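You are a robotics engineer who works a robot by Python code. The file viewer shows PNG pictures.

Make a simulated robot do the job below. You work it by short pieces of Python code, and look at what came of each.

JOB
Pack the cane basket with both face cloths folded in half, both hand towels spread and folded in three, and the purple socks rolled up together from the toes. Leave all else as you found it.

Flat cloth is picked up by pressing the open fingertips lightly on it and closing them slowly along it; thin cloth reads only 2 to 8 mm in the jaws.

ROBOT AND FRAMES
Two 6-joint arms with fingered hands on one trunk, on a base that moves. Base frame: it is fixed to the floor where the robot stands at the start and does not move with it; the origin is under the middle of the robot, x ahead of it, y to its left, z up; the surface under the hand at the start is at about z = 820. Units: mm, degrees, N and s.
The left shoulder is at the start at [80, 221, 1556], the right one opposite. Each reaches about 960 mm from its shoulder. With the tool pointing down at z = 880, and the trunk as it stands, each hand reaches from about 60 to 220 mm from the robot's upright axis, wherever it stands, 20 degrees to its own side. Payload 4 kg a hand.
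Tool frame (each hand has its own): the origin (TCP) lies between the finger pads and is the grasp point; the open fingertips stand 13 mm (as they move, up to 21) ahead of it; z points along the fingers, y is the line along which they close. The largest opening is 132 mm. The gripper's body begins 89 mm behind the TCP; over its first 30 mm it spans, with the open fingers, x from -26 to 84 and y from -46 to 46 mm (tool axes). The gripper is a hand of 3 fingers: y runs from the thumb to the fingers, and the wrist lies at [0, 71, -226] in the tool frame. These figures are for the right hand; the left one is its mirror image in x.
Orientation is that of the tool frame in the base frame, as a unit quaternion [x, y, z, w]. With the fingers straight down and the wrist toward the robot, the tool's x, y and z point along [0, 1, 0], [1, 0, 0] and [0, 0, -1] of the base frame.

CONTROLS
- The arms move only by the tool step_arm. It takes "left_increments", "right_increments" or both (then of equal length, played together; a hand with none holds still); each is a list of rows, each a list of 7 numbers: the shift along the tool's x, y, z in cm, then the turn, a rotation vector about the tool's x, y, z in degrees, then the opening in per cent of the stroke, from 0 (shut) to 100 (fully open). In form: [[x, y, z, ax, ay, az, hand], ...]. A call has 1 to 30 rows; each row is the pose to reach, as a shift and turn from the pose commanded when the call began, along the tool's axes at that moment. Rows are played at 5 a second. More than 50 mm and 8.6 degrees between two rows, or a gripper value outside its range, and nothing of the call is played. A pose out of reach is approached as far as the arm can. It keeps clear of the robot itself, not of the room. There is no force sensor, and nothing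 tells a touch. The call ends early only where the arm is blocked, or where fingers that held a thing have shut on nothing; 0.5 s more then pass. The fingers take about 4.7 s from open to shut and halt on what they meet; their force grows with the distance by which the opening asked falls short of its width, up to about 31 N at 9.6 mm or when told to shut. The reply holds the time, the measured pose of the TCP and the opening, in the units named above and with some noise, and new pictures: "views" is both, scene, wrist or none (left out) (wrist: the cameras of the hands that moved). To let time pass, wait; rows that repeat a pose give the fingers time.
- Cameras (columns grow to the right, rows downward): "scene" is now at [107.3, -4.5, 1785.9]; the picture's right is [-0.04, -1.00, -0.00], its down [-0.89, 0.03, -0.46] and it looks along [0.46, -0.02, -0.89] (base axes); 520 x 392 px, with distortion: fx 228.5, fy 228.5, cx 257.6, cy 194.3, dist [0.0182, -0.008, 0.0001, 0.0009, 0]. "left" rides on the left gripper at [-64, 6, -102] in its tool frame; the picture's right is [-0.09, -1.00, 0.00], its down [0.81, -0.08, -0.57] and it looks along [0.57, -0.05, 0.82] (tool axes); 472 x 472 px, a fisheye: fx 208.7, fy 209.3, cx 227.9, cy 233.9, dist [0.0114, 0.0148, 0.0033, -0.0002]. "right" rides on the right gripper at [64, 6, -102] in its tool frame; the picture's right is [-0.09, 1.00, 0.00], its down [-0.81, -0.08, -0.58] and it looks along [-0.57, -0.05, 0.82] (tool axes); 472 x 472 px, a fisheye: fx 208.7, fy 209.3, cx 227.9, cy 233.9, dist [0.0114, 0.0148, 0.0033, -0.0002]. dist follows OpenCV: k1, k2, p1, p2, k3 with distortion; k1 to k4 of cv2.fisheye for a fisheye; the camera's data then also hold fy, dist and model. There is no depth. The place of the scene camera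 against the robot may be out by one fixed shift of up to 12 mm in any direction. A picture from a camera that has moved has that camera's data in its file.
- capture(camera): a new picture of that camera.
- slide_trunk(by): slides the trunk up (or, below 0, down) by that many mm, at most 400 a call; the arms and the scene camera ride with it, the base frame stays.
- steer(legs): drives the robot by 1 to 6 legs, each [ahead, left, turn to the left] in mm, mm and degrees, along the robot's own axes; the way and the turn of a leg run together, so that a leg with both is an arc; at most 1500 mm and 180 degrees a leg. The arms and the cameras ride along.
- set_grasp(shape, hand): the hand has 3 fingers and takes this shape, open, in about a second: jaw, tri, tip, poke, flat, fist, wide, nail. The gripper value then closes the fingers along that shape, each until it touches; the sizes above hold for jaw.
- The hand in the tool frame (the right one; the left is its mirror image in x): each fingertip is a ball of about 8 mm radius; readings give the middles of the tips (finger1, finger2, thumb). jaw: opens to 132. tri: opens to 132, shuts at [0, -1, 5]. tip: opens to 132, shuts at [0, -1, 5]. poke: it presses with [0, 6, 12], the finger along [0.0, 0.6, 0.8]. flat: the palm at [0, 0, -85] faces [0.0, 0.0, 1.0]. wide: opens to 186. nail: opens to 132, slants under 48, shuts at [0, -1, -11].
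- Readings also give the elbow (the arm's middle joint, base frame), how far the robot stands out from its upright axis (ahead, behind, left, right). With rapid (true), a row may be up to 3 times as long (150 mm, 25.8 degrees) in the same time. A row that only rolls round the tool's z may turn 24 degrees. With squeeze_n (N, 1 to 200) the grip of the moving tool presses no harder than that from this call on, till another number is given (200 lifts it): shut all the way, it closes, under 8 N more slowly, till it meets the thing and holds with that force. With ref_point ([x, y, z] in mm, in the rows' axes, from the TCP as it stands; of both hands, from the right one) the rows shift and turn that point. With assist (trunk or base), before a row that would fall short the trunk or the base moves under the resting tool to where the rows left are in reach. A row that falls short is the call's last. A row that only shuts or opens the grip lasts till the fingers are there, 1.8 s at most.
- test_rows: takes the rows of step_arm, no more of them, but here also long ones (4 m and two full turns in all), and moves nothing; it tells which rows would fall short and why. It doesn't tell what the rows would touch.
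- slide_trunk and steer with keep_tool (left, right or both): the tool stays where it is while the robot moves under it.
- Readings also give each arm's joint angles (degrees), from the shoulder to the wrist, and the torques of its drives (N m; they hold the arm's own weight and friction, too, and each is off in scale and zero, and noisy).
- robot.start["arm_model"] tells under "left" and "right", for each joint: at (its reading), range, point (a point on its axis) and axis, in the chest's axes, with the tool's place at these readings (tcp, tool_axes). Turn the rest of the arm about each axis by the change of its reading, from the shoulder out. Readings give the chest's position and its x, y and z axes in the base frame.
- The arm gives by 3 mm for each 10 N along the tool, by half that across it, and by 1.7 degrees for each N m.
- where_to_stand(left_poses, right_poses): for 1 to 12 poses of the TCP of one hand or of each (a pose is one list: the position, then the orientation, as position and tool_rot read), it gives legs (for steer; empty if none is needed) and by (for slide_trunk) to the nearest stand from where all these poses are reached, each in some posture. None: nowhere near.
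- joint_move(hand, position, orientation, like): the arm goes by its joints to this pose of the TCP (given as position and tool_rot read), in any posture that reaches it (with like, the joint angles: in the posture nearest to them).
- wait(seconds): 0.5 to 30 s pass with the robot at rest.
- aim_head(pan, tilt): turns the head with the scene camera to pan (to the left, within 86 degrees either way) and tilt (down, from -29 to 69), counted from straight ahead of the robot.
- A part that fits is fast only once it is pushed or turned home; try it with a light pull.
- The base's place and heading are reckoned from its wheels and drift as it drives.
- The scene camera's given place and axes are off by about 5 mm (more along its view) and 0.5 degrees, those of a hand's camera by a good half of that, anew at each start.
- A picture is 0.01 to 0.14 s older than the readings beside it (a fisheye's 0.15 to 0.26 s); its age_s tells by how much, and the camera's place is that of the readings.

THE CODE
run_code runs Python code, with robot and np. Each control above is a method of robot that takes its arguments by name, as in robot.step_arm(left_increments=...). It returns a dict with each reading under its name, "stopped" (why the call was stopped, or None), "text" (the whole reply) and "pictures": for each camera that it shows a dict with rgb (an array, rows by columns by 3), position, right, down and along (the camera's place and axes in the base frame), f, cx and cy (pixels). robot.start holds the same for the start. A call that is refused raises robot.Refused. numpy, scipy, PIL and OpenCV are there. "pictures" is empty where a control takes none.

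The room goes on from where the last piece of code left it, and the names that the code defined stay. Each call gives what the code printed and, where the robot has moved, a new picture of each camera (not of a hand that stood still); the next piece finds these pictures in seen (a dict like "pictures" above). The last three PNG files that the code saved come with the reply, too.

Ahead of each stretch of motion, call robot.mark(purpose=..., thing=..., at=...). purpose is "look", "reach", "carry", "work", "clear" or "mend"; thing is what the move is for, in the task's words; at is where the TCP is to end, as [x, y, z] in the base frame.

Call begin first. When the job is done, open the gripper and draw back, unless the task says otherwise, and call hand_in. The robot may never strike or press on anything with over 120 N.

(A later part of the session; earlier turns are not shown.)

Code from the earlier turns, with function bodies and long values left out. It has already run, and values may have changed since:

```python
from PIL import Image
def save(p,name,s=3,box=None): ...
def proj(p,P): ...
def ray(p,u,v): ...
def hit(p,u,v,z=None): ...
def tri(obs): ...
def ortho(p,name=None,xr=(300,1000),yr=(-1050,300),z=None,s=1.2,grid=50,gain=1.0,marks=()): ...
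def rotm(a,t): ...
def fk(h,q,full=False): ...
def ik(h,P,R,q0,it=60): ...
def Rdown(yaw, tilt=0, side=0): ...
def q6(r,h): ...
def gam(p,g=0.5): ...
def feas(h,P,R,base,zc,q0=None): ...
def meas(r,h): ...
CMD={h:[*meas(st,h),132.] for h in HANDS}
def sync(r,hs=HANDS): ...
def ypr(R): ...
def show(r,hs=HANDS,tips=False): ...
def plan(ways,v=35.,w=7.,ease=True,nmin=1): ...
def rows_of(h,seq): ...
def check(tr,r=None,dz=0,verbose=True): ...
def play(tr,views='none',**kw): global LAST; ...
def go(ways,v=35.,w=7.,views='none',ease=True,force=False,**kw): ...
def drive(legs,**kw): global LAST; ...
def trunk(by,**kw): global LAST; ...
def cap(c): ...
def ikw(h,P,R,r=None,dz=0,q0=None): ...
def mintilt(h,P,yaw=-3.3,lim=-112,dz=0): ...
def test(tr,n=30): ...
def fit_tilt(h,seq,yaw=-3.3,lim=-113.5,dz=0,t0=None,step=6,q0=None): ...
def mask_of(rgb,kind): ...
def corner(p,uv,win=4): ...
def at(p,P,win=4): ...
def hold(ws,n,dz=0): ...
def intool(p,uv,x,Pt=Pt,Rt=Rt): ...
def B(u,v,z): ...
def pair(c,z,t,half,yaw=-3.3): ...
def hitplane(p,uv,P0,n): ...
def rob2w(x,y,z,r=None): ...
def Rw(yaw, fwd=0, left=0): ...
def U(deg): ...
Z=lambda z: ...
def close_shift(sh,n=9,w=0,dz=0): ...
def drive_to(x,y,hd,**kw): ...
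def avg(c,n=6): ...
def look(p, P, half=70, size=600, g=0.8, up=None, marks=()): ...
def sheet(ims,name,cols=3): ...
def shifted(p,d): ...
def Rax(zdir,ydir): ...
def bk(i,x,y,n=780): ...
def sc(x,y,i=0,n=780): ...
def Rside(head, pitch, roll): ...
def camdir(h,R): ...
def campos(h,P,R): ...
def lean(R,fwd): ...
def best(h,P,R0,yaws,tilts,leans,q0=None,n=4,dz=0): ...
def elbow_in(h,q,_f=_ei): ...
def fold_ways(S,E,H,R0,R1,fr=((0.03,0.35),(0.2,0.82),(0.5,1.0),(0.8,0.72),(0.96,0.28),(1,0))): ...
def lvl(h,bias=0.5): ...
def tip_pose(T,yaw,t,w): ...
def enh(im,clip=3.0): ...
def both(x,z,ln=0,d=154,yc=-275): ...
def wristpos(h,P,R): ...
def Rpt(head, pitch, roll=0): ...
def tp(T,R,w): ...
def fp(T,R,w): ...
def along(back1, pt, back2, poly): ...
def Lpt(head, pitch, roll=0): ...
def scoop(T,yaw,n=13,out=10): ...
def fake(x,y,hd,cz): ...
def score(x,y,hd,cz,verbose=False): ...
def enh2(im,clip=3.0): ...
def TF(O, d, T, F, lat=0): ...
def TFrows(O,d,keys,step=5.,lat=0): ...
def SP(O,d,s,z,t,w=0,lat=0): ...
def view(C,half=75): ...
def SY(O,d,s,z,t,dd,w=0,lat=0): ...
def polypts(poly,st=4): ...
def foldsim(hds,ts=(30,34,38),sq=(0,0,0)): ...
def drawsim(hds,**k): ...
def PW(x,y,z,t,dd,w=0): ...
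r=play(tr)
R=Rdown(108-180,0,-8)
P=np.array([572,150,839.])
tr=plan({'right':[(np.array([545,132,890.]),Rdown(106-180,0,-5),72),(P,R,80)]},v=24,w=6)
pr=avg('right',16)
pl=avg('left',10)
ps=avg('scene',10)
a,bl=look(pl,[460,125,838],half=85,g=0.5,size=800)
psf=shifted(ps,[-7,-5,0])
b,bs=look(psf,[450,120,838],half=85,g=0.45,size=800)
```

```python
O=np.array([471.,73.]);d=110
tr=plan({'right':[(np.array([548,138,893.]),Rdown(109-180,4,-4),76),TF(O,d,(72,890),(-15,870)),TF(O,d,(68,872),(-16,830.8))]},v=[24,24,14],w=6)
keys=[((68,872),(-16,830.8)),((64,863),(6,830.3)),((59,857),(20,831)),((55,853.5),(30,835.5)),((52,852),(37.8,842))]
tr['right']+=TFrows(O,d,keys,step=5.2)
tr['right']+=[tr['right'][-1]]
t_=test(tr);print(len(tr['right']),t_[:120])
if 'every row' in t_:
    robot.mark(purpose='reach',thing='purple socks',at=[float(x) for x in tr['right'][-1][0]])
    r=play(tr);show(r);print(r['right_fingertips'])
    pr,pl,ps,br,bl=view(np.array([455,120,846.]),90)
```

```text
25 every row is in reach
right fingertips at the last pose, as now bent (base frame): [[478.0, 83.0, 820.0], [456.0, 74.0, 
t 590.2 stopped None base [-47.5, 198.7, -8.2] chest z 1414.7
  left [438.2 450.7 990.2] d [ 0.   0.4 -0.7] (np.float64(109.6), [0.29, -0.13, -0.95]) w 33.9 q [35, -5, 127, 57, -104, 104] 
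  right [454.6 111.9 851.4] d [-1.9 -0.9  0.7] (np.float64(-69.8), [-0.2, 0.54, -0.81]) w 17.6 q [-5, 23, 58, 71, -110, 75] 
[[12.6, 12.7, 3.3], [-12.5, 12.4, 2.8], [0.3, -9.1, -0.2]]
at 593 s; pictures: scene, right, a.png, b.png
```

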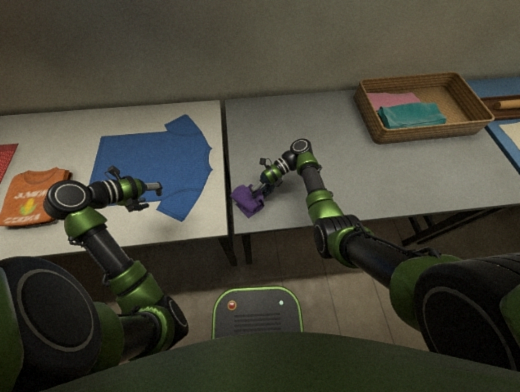

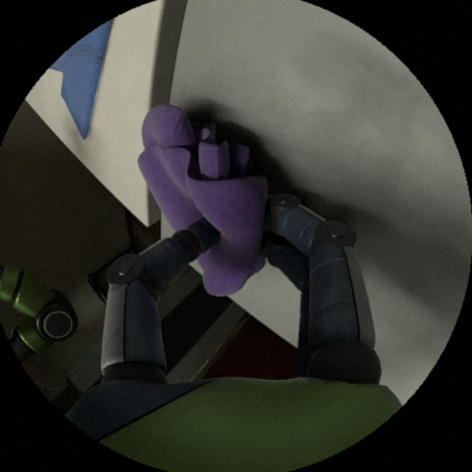

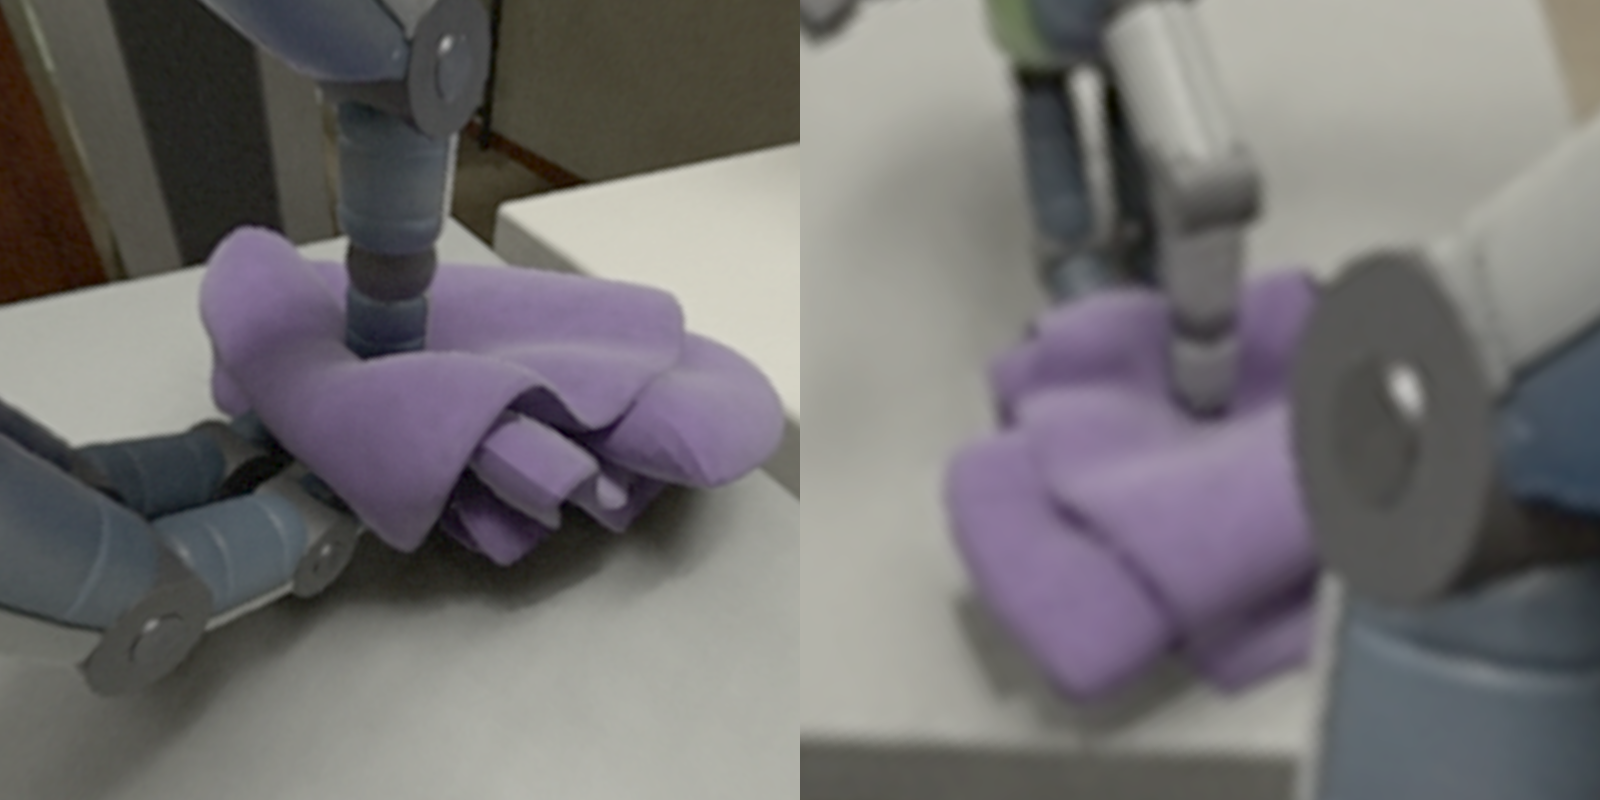

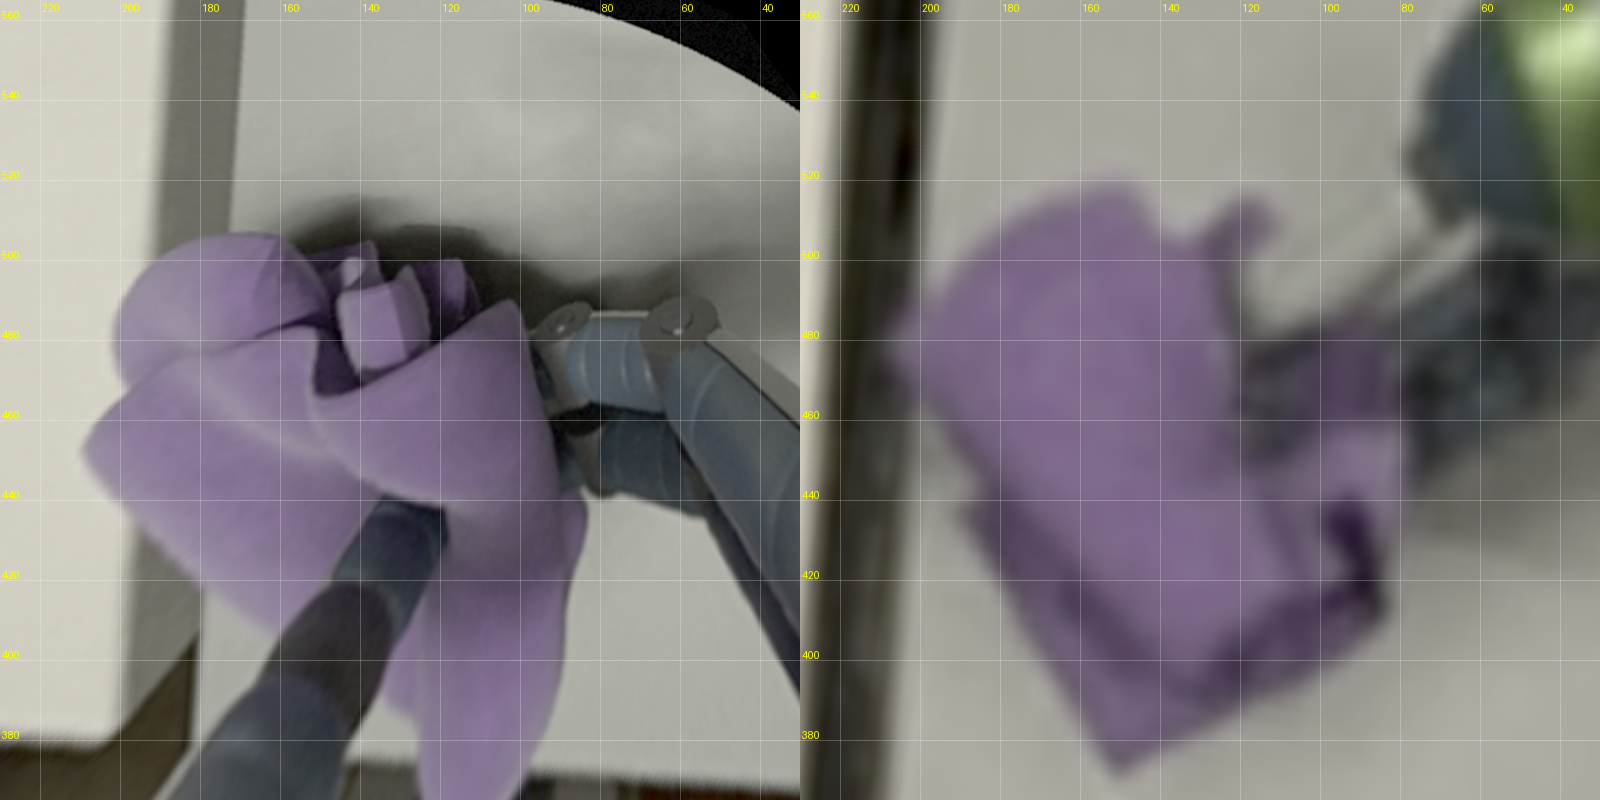

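```python
ways=[PW(462,92,875,25,112),PW(478,50,915,0,118)]
tr=plan({'right':ways},v=14,w=6)
t_=test(tr);print(len(tr['right']),t_[:120])
robot.mark(purpose='carry',thing='purple socks',at=[478,50,915])
r=play(tr);show(r);print(r['right_fingertips'])
pr,pl,ps,br,bl=view(np.array([472,60,885.]),90)
psf=shifted(ps,[-7,-5,0]);b,bs=look(psf,[470,60,885],half=100,g=0.45,size=800);Image.fromarray(b).save('b.png')
```

```text
9 right hand would fall short: row 6, 7, 8, 9 (row 6: joint 5 at its end (1 is at the shoulder); short by 8.0 mm and 3.0 d
!! time_s: 597.5
left_position: [438.3, 450.8, 990.2]
left_tool_rot: [-0.181, 0.97, -0.094, 0.133]
left_width: 33.9
left_shape: jaw
left_fingertips: [[-12.7, 25.7, 5.0], [11.9, 26.1, 4.5], [0.1, -27.5, 4.5]]
left_joint angles: [35.1, -4.9, 0.0, 127.2, 57.0, -104.2, 103.7]
left_joint torques: [1.04, 6.14, -1.16, 6.97, 0.5, 0.37, -0.06]
left_elbow: [71.0, 405.0, 1038.0]
right_position: [466.4, 74.7, 892.3]
right_tool_rot: [0.97, 0.209, -0.025, -0.119]
right_width: 16.2
right_shape: jaw
right_fingertips: [[12.1, 12.8, 4.5], [-12.4, 11.6, 3.5], [0.5, -8.9, -0.5]]
right_joint angles: [-7.8, 20.6, 0.0, 78.8, 54.4, -115.3, 82.8]
right_joint torques: [-0.17, 14.54, 0.67, 8.96, 0.72, -0.14, -0.01]
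right
t 597.5 stopped None base [-47.5, 198.7, -8.2] chest z 1414.7
  left [438.3 450.8 990.2] d [ 0.1  0.5 -0.7] (np.float64(109.6), [0.29, -0.13, -0.95]) w 33.9 q [35, -5, 127, 57, -104, 104] 
  right [466.4  74.7 892.3] d [-11.6  24.7 -22.7] (np.float64(-65.7), [-0.1, 0.22, -0.97]) w 16.2 q [-8, 21, 79, 54, -115, 83] 
Traceback (most recent call last):
  File "code205", line 5, in <module>
    r=play(tr);show(r);print(r['right_fingertips'])
  File "code6", line 67, in play
    print('!!',r['text'][:700]);show(r);sync(r,list(tr));raise RuntimeError('stopped')
                                                         ^^^^^^^^^^^^^^^^^^^^^^^^^^^^^
RuntimeError: stopped
at 597 s; pictures: scene, right
```

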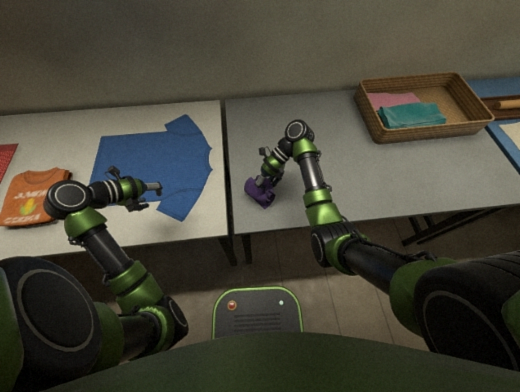

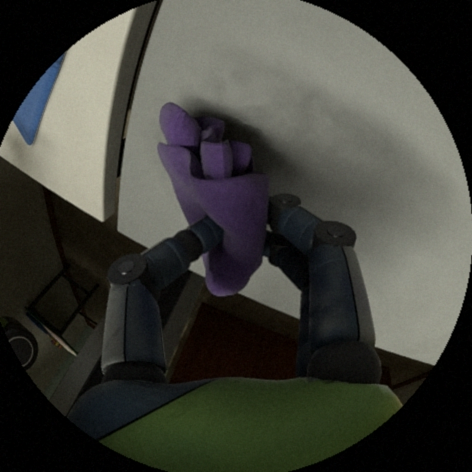

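```python
CMD['right'][2]=0.
print(CMD['right'][0],CMD['right'][2])
pr,pl,ps,br,bl=view(np.array([462,85,868.]),90)
psf=shifted(ps,[-7,-5,0]);b,bs=look(psf,[462,85,868],half=100,g=0.45,size=800);Image.fromarray(b).save('b.png')
print([(j.get('at'),j.get('range')) for j in robot.start['arm_model']['right']['joints']] if 'joints' in robot.start['arm_model']['right'] else robot.start['arm_model']['right'])
```

```text
[466.4  74.7 892.3] 0.0
{'at': [14.71, 36.41, 0.0, 40.89, -10.38, -115.79, -16.0], 'range': [[-107.0, 107.0], [-66.0, 124.0], [0.0, 0.0], [2.0, 147.0], [-164.0, 164.0], [-115.0, 115.0], [-172.0, 172.0]], 'point': [[74.3, -219.2, 104.2], [74.7, -219.3, 0.6], [139.6, -236.4, -89.7], [320.5, -283.9, -277.8], [415.9, -308.9, -338.5], [635.5, -366.6, -388.8], [590.9, -366.6, -442.8]], 'axis': [[0.0034, -0.001, -1.0], [-0.254, -0.9672, 0.0001], [0.0, 0.0, 0.0], [-0.254, -0.9672, 0.0001], [0.9443, -0.248, -0.2164], [-0.2121, -0.9613, 0.176], [-0.6374, -0.0004, -0.7705]], 'slides': [False, False, False, False, False, False, False], 'tcp': [566.3, -366.7, -614.9], 'tool_axes': [[-0.0004, 1.0, -0.0003], [1.0, 0.0004, 0.007], [0.007, -0.0003, -1.0]]}
at 597 s; pictures: a.png, b.png
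```

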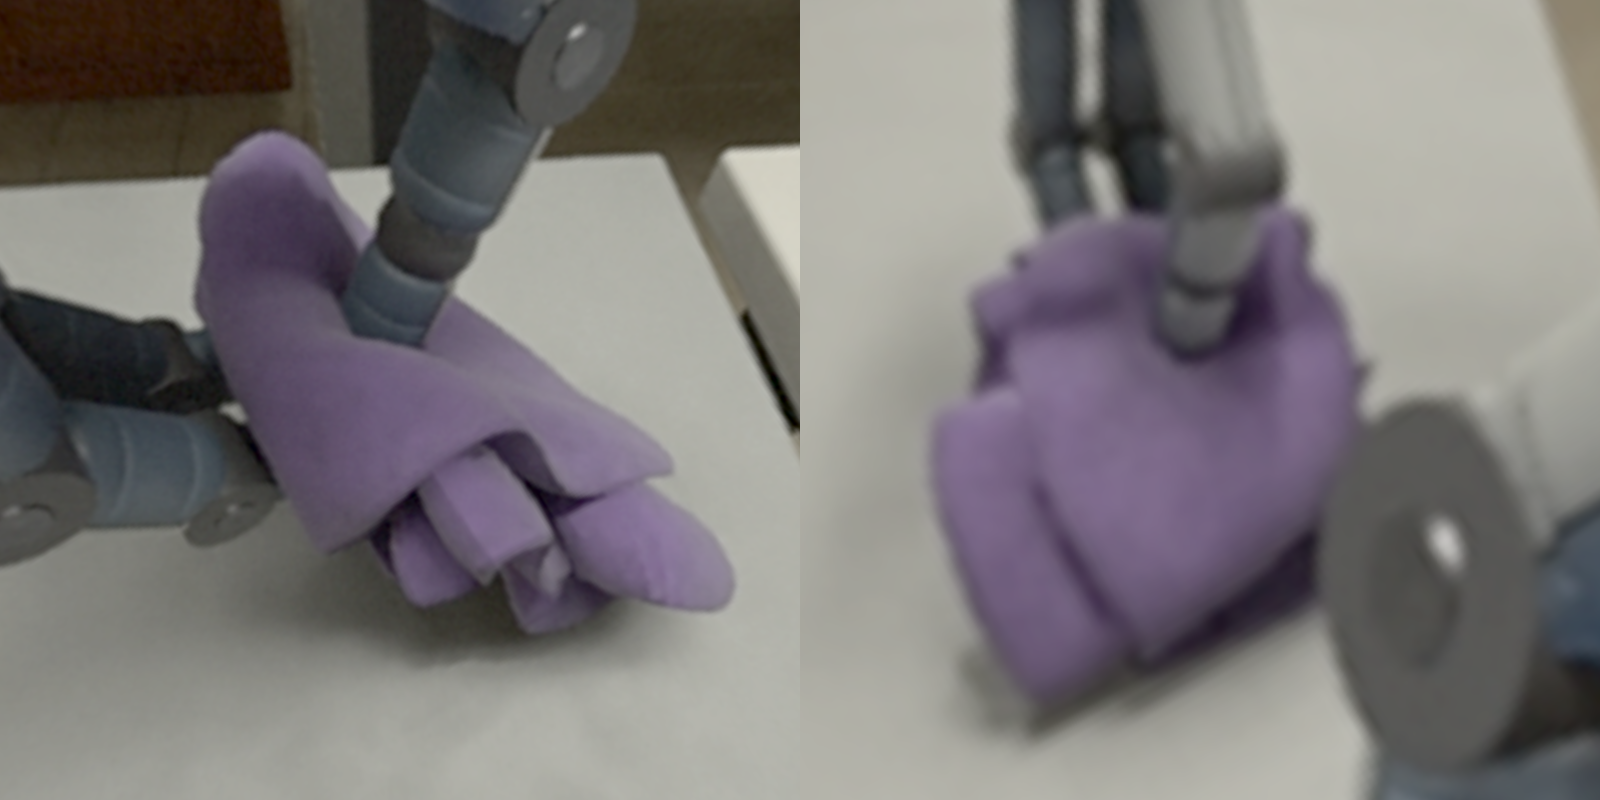

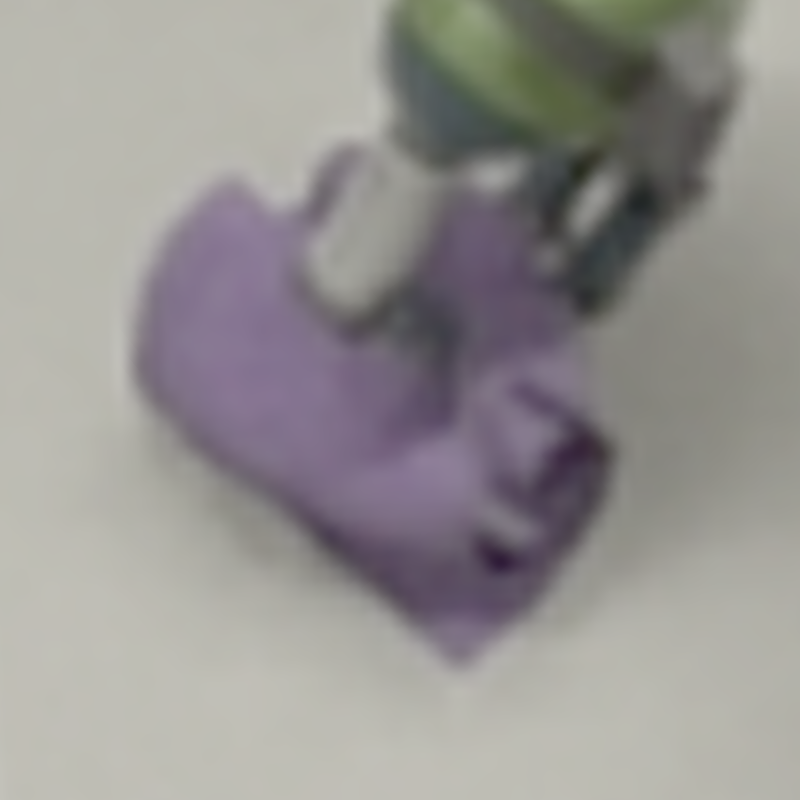

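```python
def safe(tr):
    ok=check(tr);t_=test(tr);print(t_[:150]);return ok and 'every row' in t_
tr=plan({'right':[PW(474,36,874,21,107),PW(480,8,853,28,104)]},v=12,w=6)
O=np.array([480.,8.]);d=104
keys=[((9.8,853),(-5.6,845)),((21,868),(-11,838)),((38,866),(-13,833)),((41,847),(-12,831.5)),((41,846.5),(4,831)),((41,847.5),(17,833.5)),((40,850),(25.7,840))]
tr['right']+=TFrows(O,d,keys,step=6)
tr['right']+=[tr['right'][-1]]
if safe(tr):
    robot.mark(purpose='work',thing='purple socks',at=[float(x) for x in tr['right'][-1][0]])
    r=play(tr);show(r);print(r['right_fingertips'])
    pr,pl,ps,br,bl=view(np.array([472,45,848.]),90)
```

```text
right rows 29 maxerr 3 at 12 qmin [-7, 21, 35, 54, -115, 63] qmax [8, 35, 77, 71, -108, 82] maxdq 9.0
every row is in reach
right fingertips at the last pose, as now bent (base frame): [[487.0, 33.0, 838.0], [464.0, 28.0, 839.0], [471.0, 45.0, 854.0]]
at 597 s; pictures: scene
```

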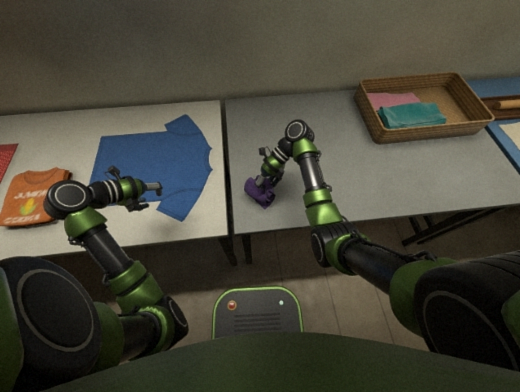

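```python
tr=plan({'right':[PW(470,46,874,20,105),PW(472,22,853,27,99)]},v=12,w=6)
O=np.array([472.,22.]);d=99
keys=[((9.8,853),(-5.6,845.2)),((23,867),(-11,841)),((39,865),(-13,835)),((41,847),(-12,831.5)),((41,846.5),(4,831)),((41,847.5),(17,833.5)),((40,850),(25.7,840))]
tr['right']+=TFrows(O,d,keys,step=6)
tr['right']+=[tr['right'][-1]]
if safe(tr):
    robot.mark(purpose='work',thing='purple socks',at=[float(x) for x in tr['right'][-1][0]])
    r=play(tr);show(r);print(r['right_fingertips'])
    pr,pl,ps,br,bl=view(np.array([467,58,848.]),90)
```

```text
right rows 28 maxerr 0 at 5 qmin [-7, 18, 56, 55, -115, 75] qmax [7, 24, 77, 73, -104, 82] maxdq 4.0
every row is in reach
right fingertips at the last pose, as now bent (base frame): [[481.0, 46.0, 838.0], [457.0, 43.0, 839.0], [467.0, 60.0, 854.0]]
t 604.2 stopped None base [-47.5, 198.7, -8.2] chest z 1414.7
  left [438.2 450.6 990.3] d [ 0.   0.3 -0.6] (np.float64(109.6), [0.29, -0.13, -0.95]) w 33.9 q [35, -5, 127, 57, -104, 104] 
  right [467.8  52.6 848.6] d [ 0.5  0.7 -0.1] (np.float64(-80.8), [-0.09, 0.57, -0.82]) w 17.0 q [3, 21, 62, 72, -107, 76] 
[[11.7, 11.7, 3.0], [-12.4, 12.1, 3.3], [0.4, -12.3, 1.2]]
at 604 s; pictures: scene, right, a.png, b.png
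```

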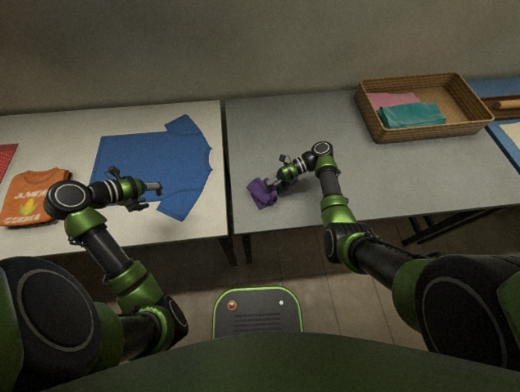

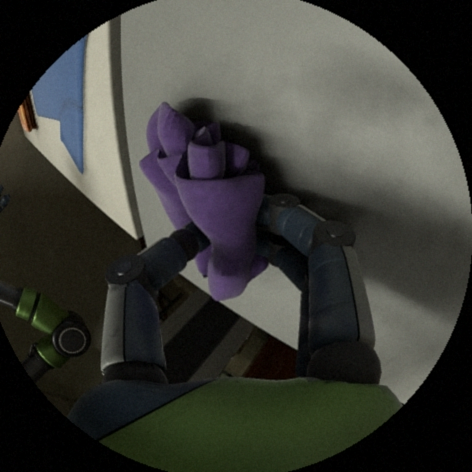

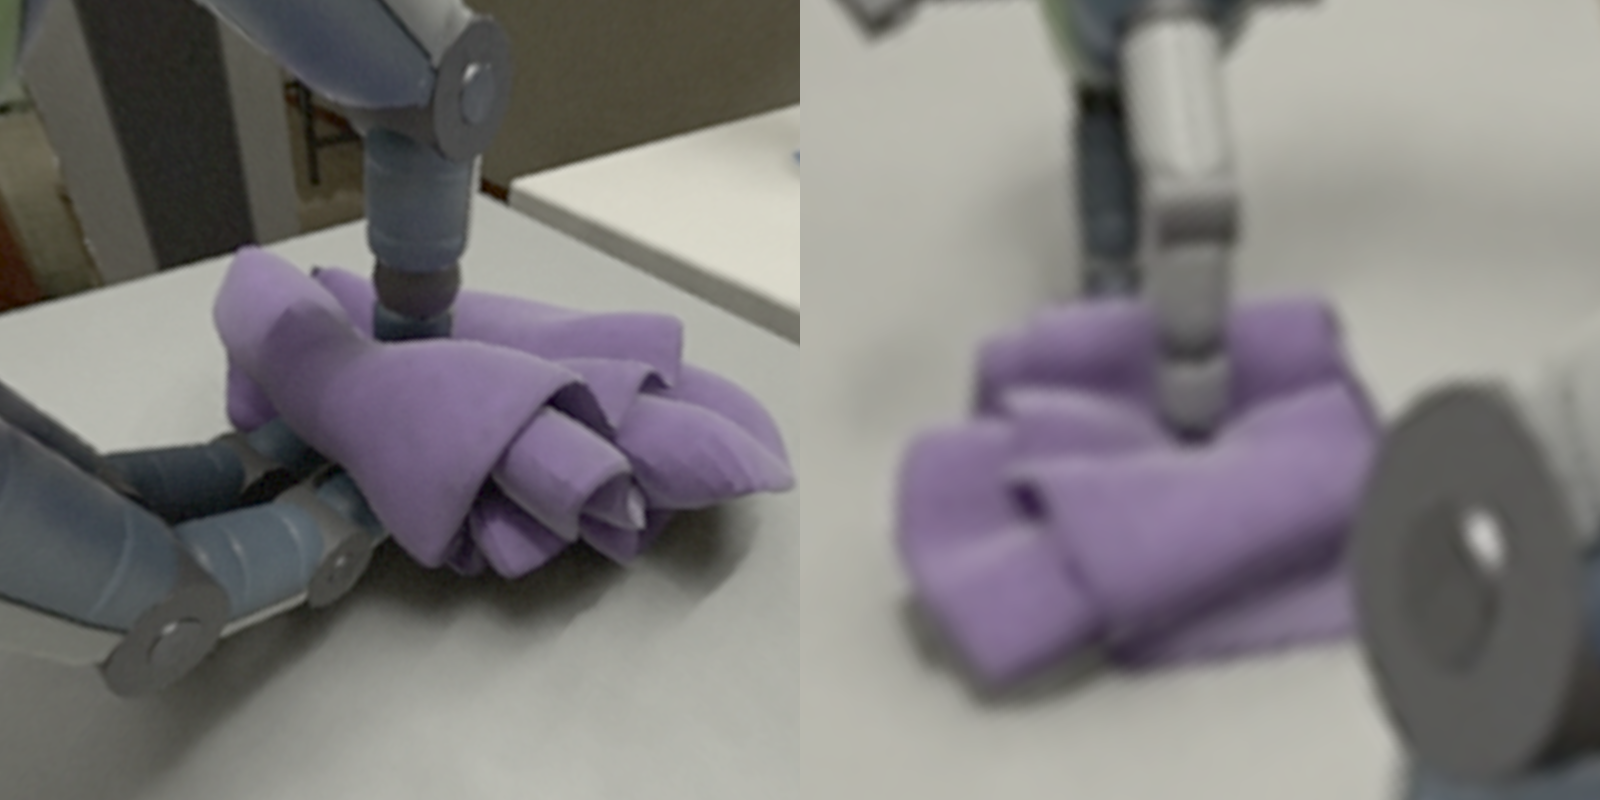

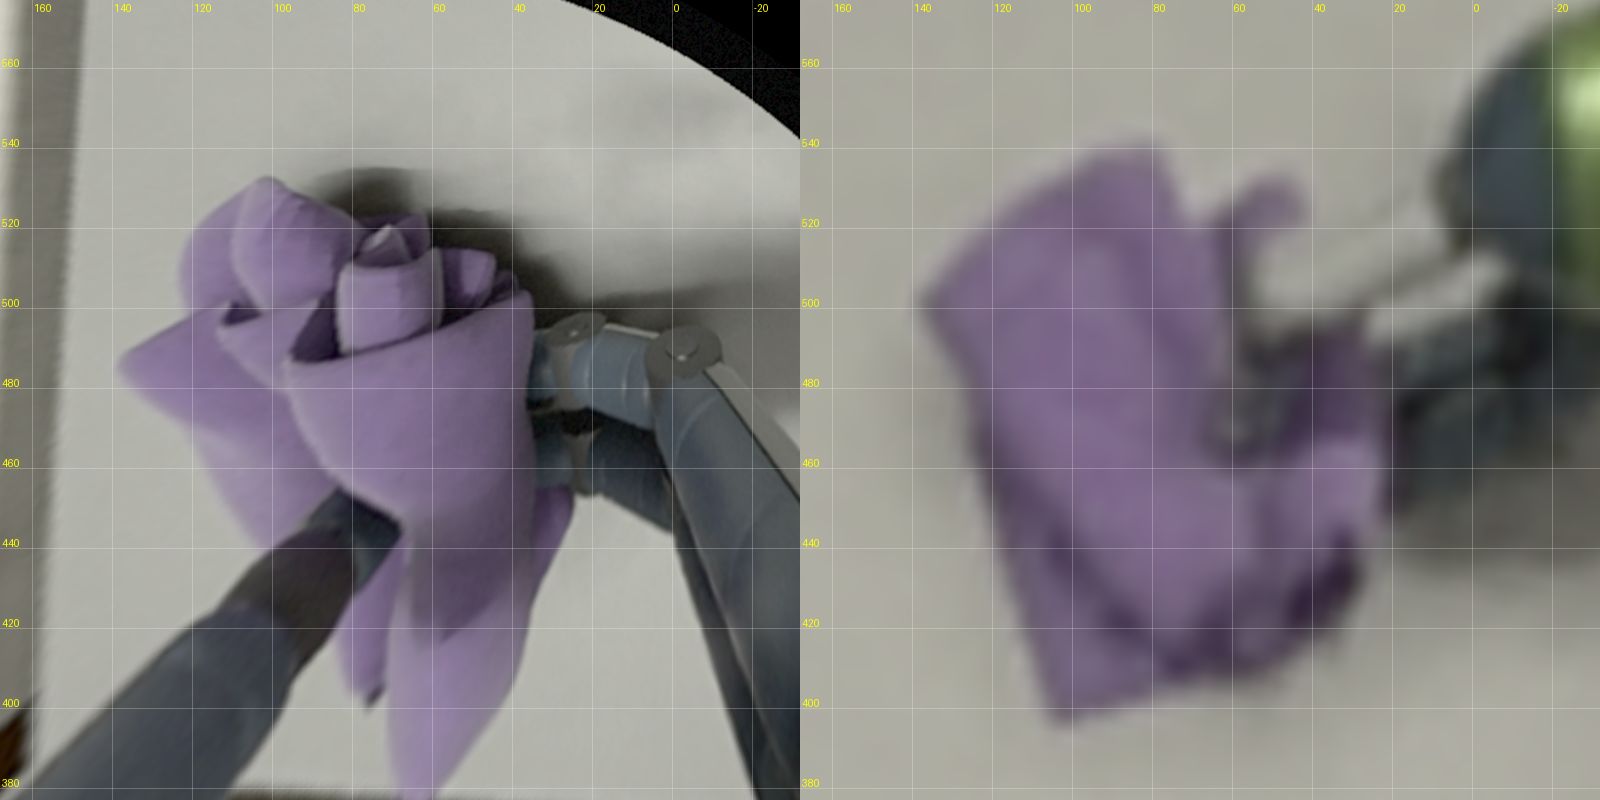

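```python
tr=plan({'right':[PW(467,51,855,0,101),PW(467,52,860,-28,103),PW(466,57,859,-48,105)]},v=10,w=6.5)
if safe(tr):
    robot.mark(purpose='work',thing='purple socks',at=[466,57,859])
    r=play(tr);show(r);print(r['right_fingertips'])
    pr,pl,ps,br,bl=view(np.array([466,66,848.]),90)
```

```text
right rows 15 maxerr 0 at 2 qmin [-34, 14, 63, -8, -107, 77] qmax [3, 21, 88, 69, -98, 99] maxdq 6.0
every row is in reach
right fingertips at the last pose, as now bent (base frame): [[481.0, 51.0, 866.0], [458.0, 45.0, 866.0], [465.0, 65.0, 850.0]]
t 608.5 stopped None base [-47.5, 198.7, -8.2] chest z 1414.7
  left [438.3 451.2 990.1] d [ 0.1  0.9 -0.8] (np.float64(109.6), [0.29, -0.13, -0.95]) w 33.9 q [35, -5, 127, 57, -104, 104] 
  right [466.5  58.  859.3] d [0.5 1.  0.3] (np.float64(-75.0), [0.19, -0.71, -0.67]) w 16.2 q [-34, 15, 82, -8, -98, 100] 
[[12.0, 14.2, 4.2], [-12.3, 14.8, 4.8], [-0.8, -8.1, -0.8]]
at 611 s; pictures: scene, right, a.png, b.png
```

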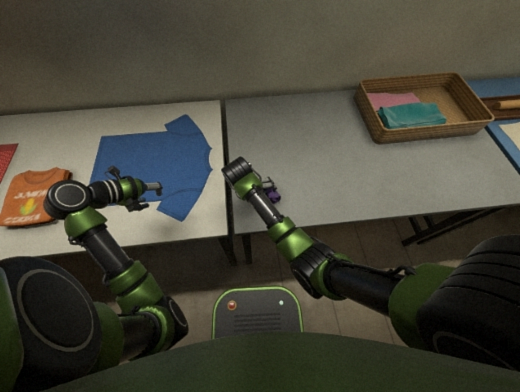

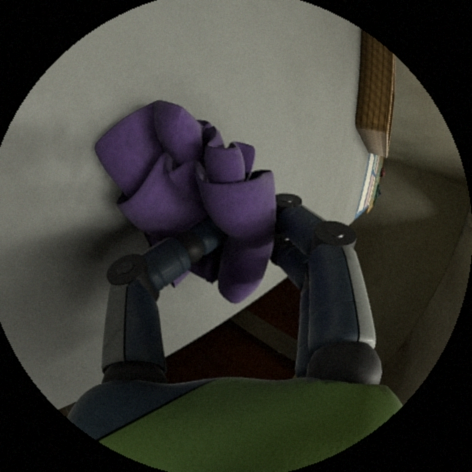

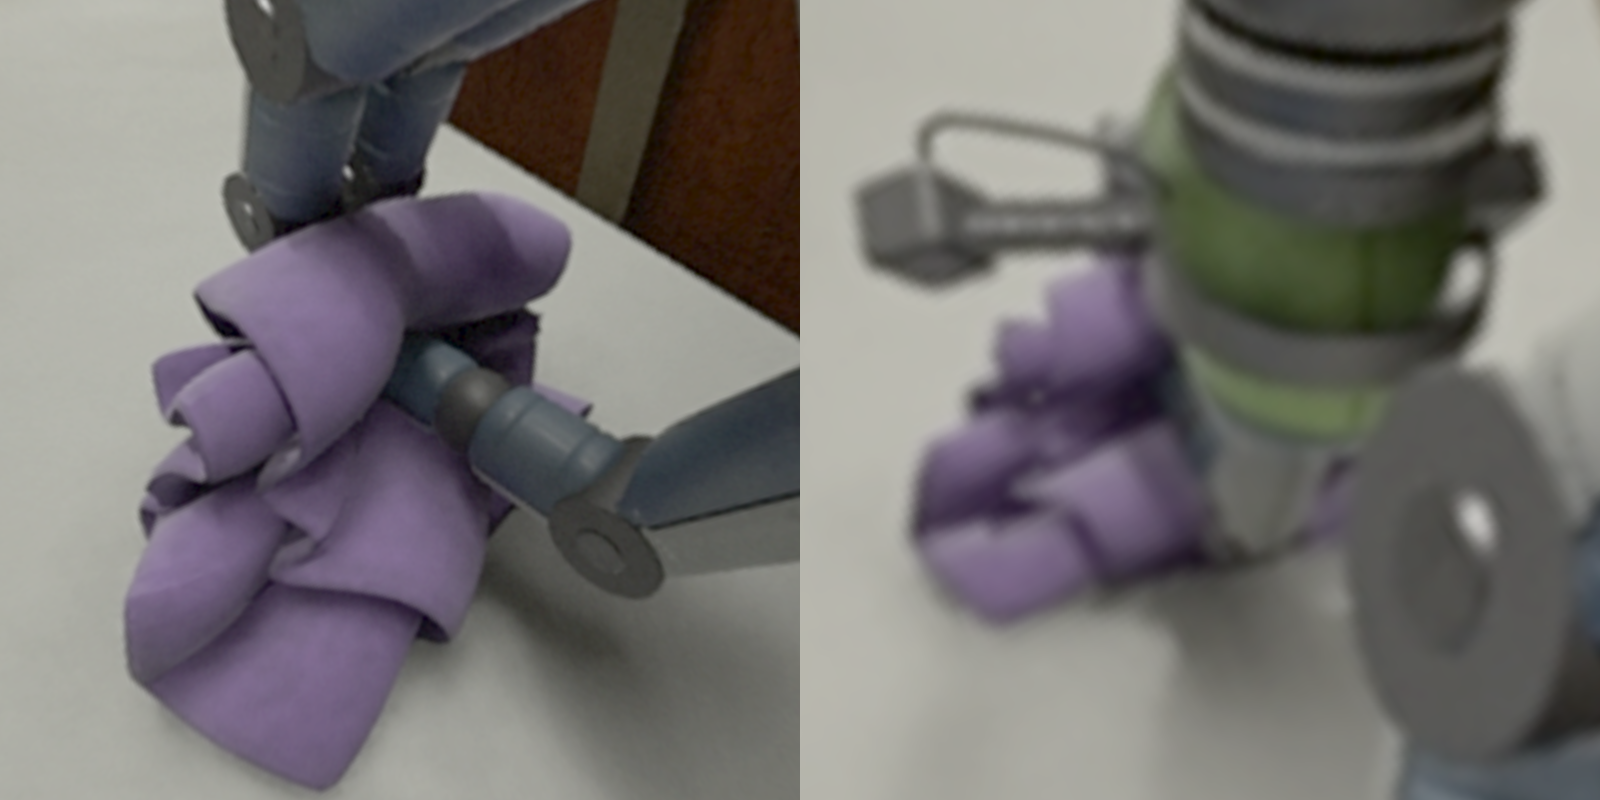

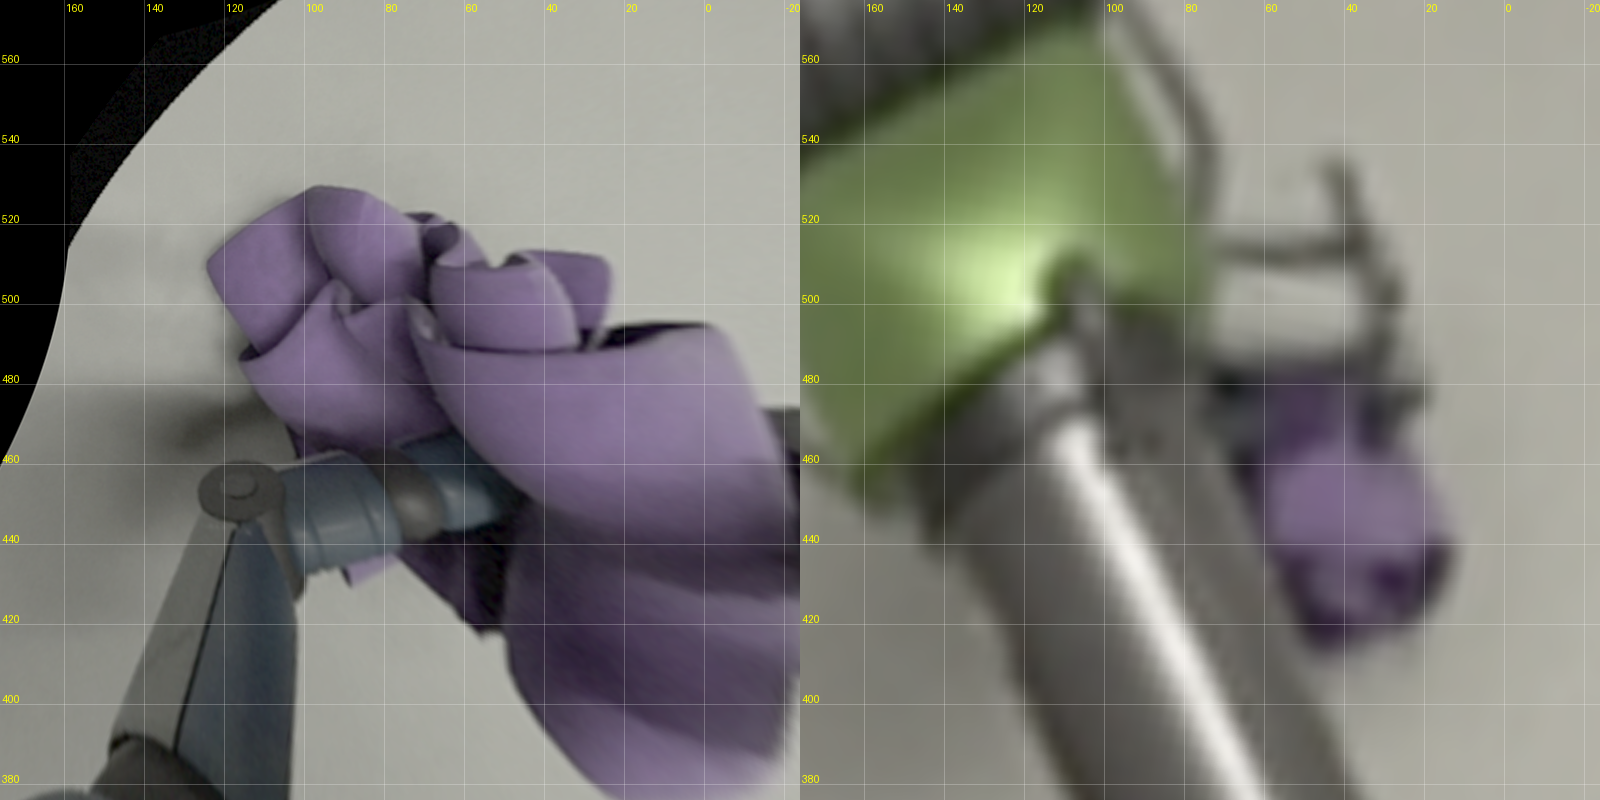

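```python
tr=plan({'right':[PW(464,66,864,-50,106),PW(461,77,862,-48,107)]},v=6,w=5)
O=np.array([461.,77.]);d=107
keys=[((2.8,852.6),(-9.0,865.4)),((22,849),(-8,872)),((42,849),(7,871)),((56,851),(19,868)),((62,858),(23,868)),((63,876),(14,884)),((52,894),(-26,892))]
tr['right']+=TFrows(O,d,keys,step=6)
if safe(tr):
    robot.mark(purpose='work',thing='purple socks',at=[float(x) for x in tr['right'][-1][0]])
    r=play(tr);show(r)
    pr,pl,ps,br,bl=view(np.array([460,92,844.]),95)
```

```text
right rows 30 maxerr 0 at 23 qmin [-36, 14, 81, -10, -109, 92] qmax [-14, 16, 91, 44, -98, 100] maxdq 5.0
every row is in reach
right fingertips at the last pose, as now bent (base frame): [[473.0, 80.0, 892.0], [450.0, 73.0, 892.0], [455.0, 97.0, 899.0]]
t 618.1 stopped None base [-47.5, 198.7, -8.2] chest z 1414.7
  left [438.3 450.8 990.2] d [ 0.1  0.5 -0.7] (np.float64(109.6), [0.29, -0.13, -0.95]) w 33.9 q [35, -5, 127, 57, -104, 104] 
  right [457.8  89.2 897.5] d [ 0.6 -0.1  0. ] (np.float64(-73.1), [-0.0, 0.03, -1.0]) w 59.3 q [-14, 16, 90, 44, -109, 93]
at 618 s; pictures: scene, right, a.png, b.png
```

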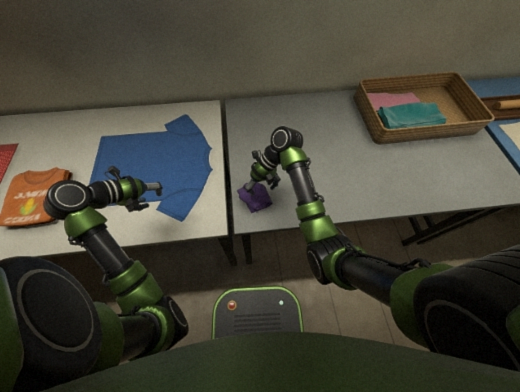

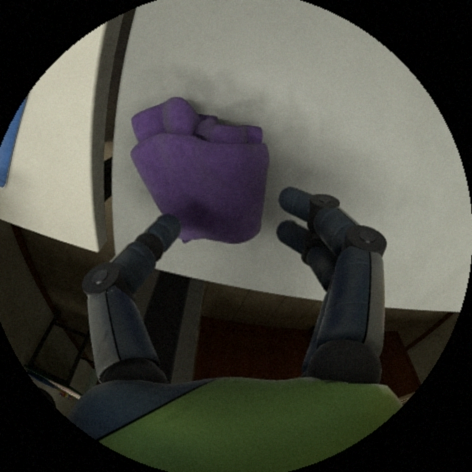

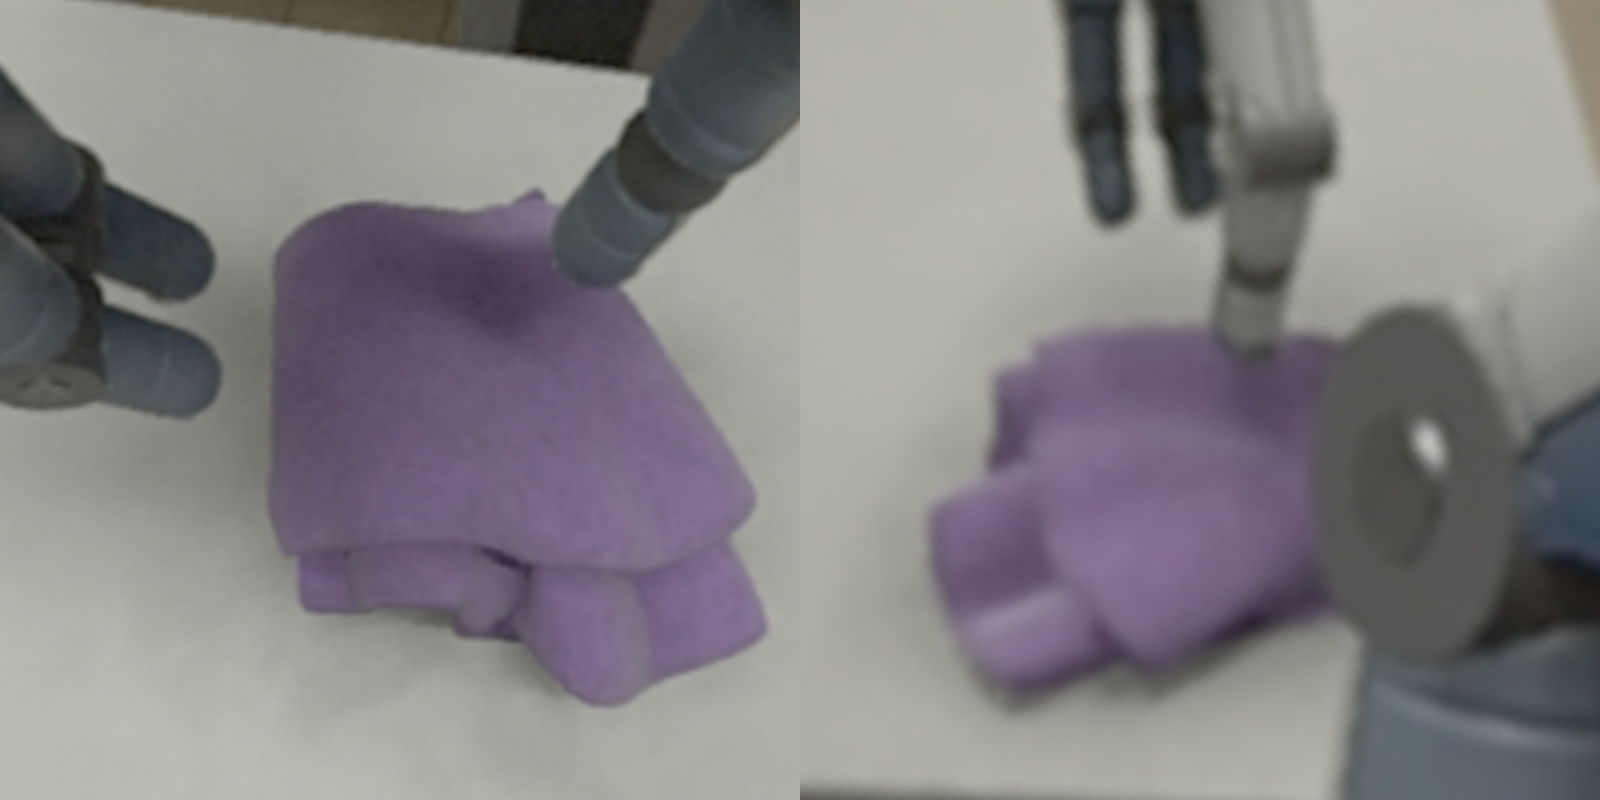

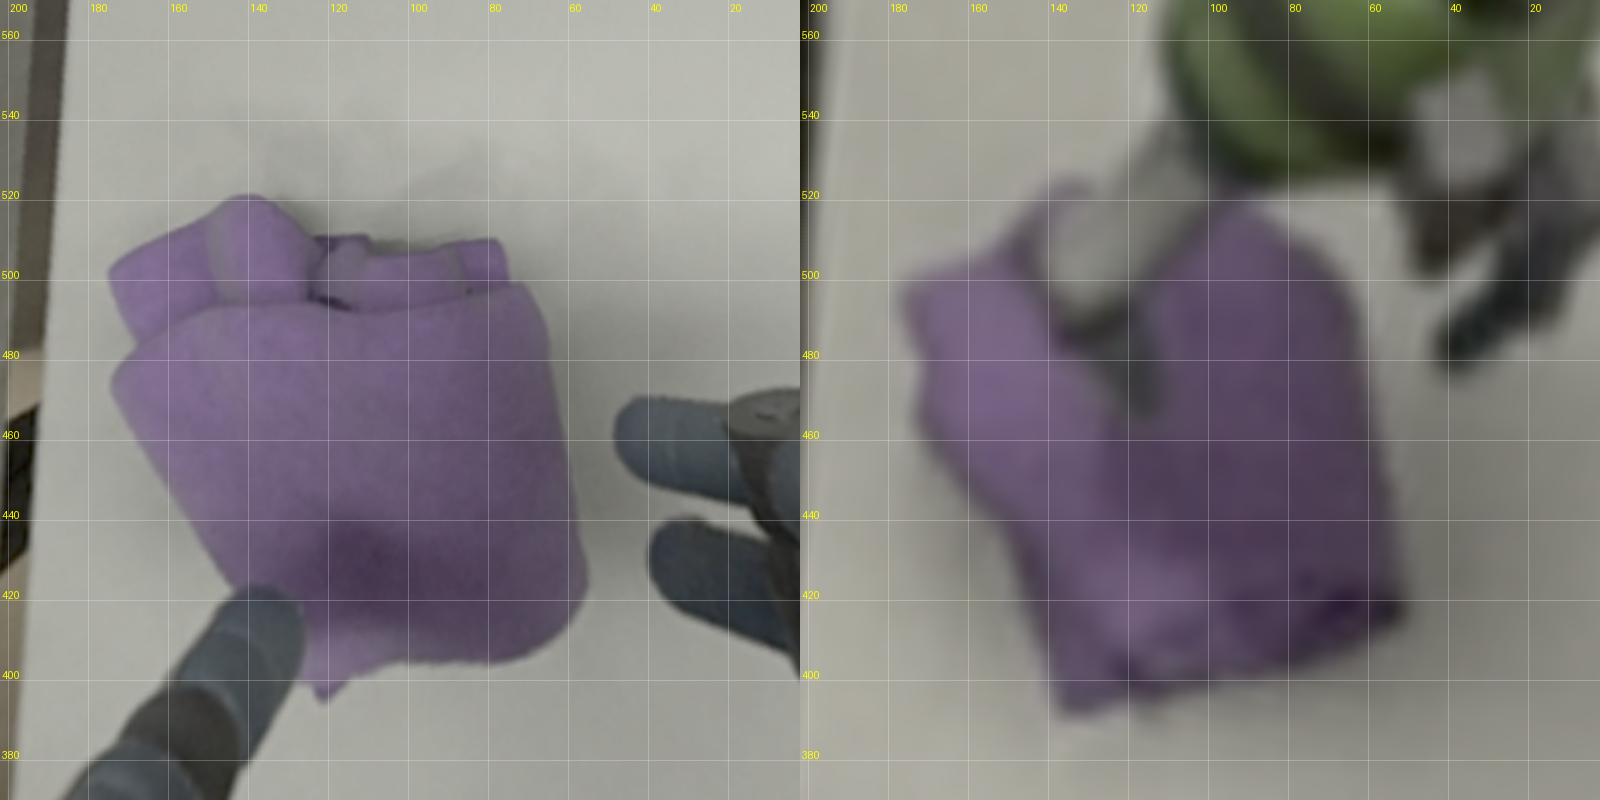

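```python
O=np.array([481.,69.]);d=108
tr=plan({'right':[TF(O,d,(98,882),(-14,877)),TF(O,d,(104,836),(-17,830.8))]},v=16,w=6)
keys=[((104,836),(-17,830.8)),((84,834.8),(-5,830.8)),((66,835),(5,832)),((54,837),(15,838)),((46,840),(23,845)),((43.5,842),(28,849.5))]
tr['right']+=TFrows(O,d,keys,step=5.0)
tr['right']+=[tr['right'][-1]]
if safe(tr):
    robot.mark(purpose='reach',thing='purple socks',at=[float(x) for x in tr['right'][-1][0]])
    r=play(tr);show(r);print(r['right_fingertips'])
    pr,pl,ps,br,bl=view(np.array([466,108,850.]),90)
    Image.fromarray(gam(pr,0.5)[60:380,40:400]).resize((1260,1120),Image.BICUBIC).save('c.png')
```

```text
right rows 29 maxerr 0 at 22 qmin [-29, 16, 76, 14, -109, 85] qmax [-14, 18, 89, 44, -98, 95] maxdq 8.0
every row is in reach
right fingertips at the last pose, as now bent (base frame): [[493.0, 74.0, 861.0], [470.0, 68.0, 861.0], [460.0, 137.0, 829.0]]
t 625.9 stopped None base [-47.5, 198.7, -8.2] chest z 1414.7
  left [438.4 451.1 990.1] d [ 0.2  0.8 -0.8] (np.float64(109.6), [0.29, -0.13, -0.95]) w 33.9 q [35, -5, 127, 57, -104, 104] 
  right [469.8 104.7 849.9] d [ 0.5 -0.2  0.1] (np.float64(-72.3), [0.14, -0.41, -0.9]) w 23.7 q [-29, 16, 84, 14, -98, 95] 
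[[11.8, 18.4, 4.0], [-11.6, 17.1, 4.1], [0.1, -10.6, -0.6]]
at 627 s; pictures: scene, right, a.png, b.png, c.png
```

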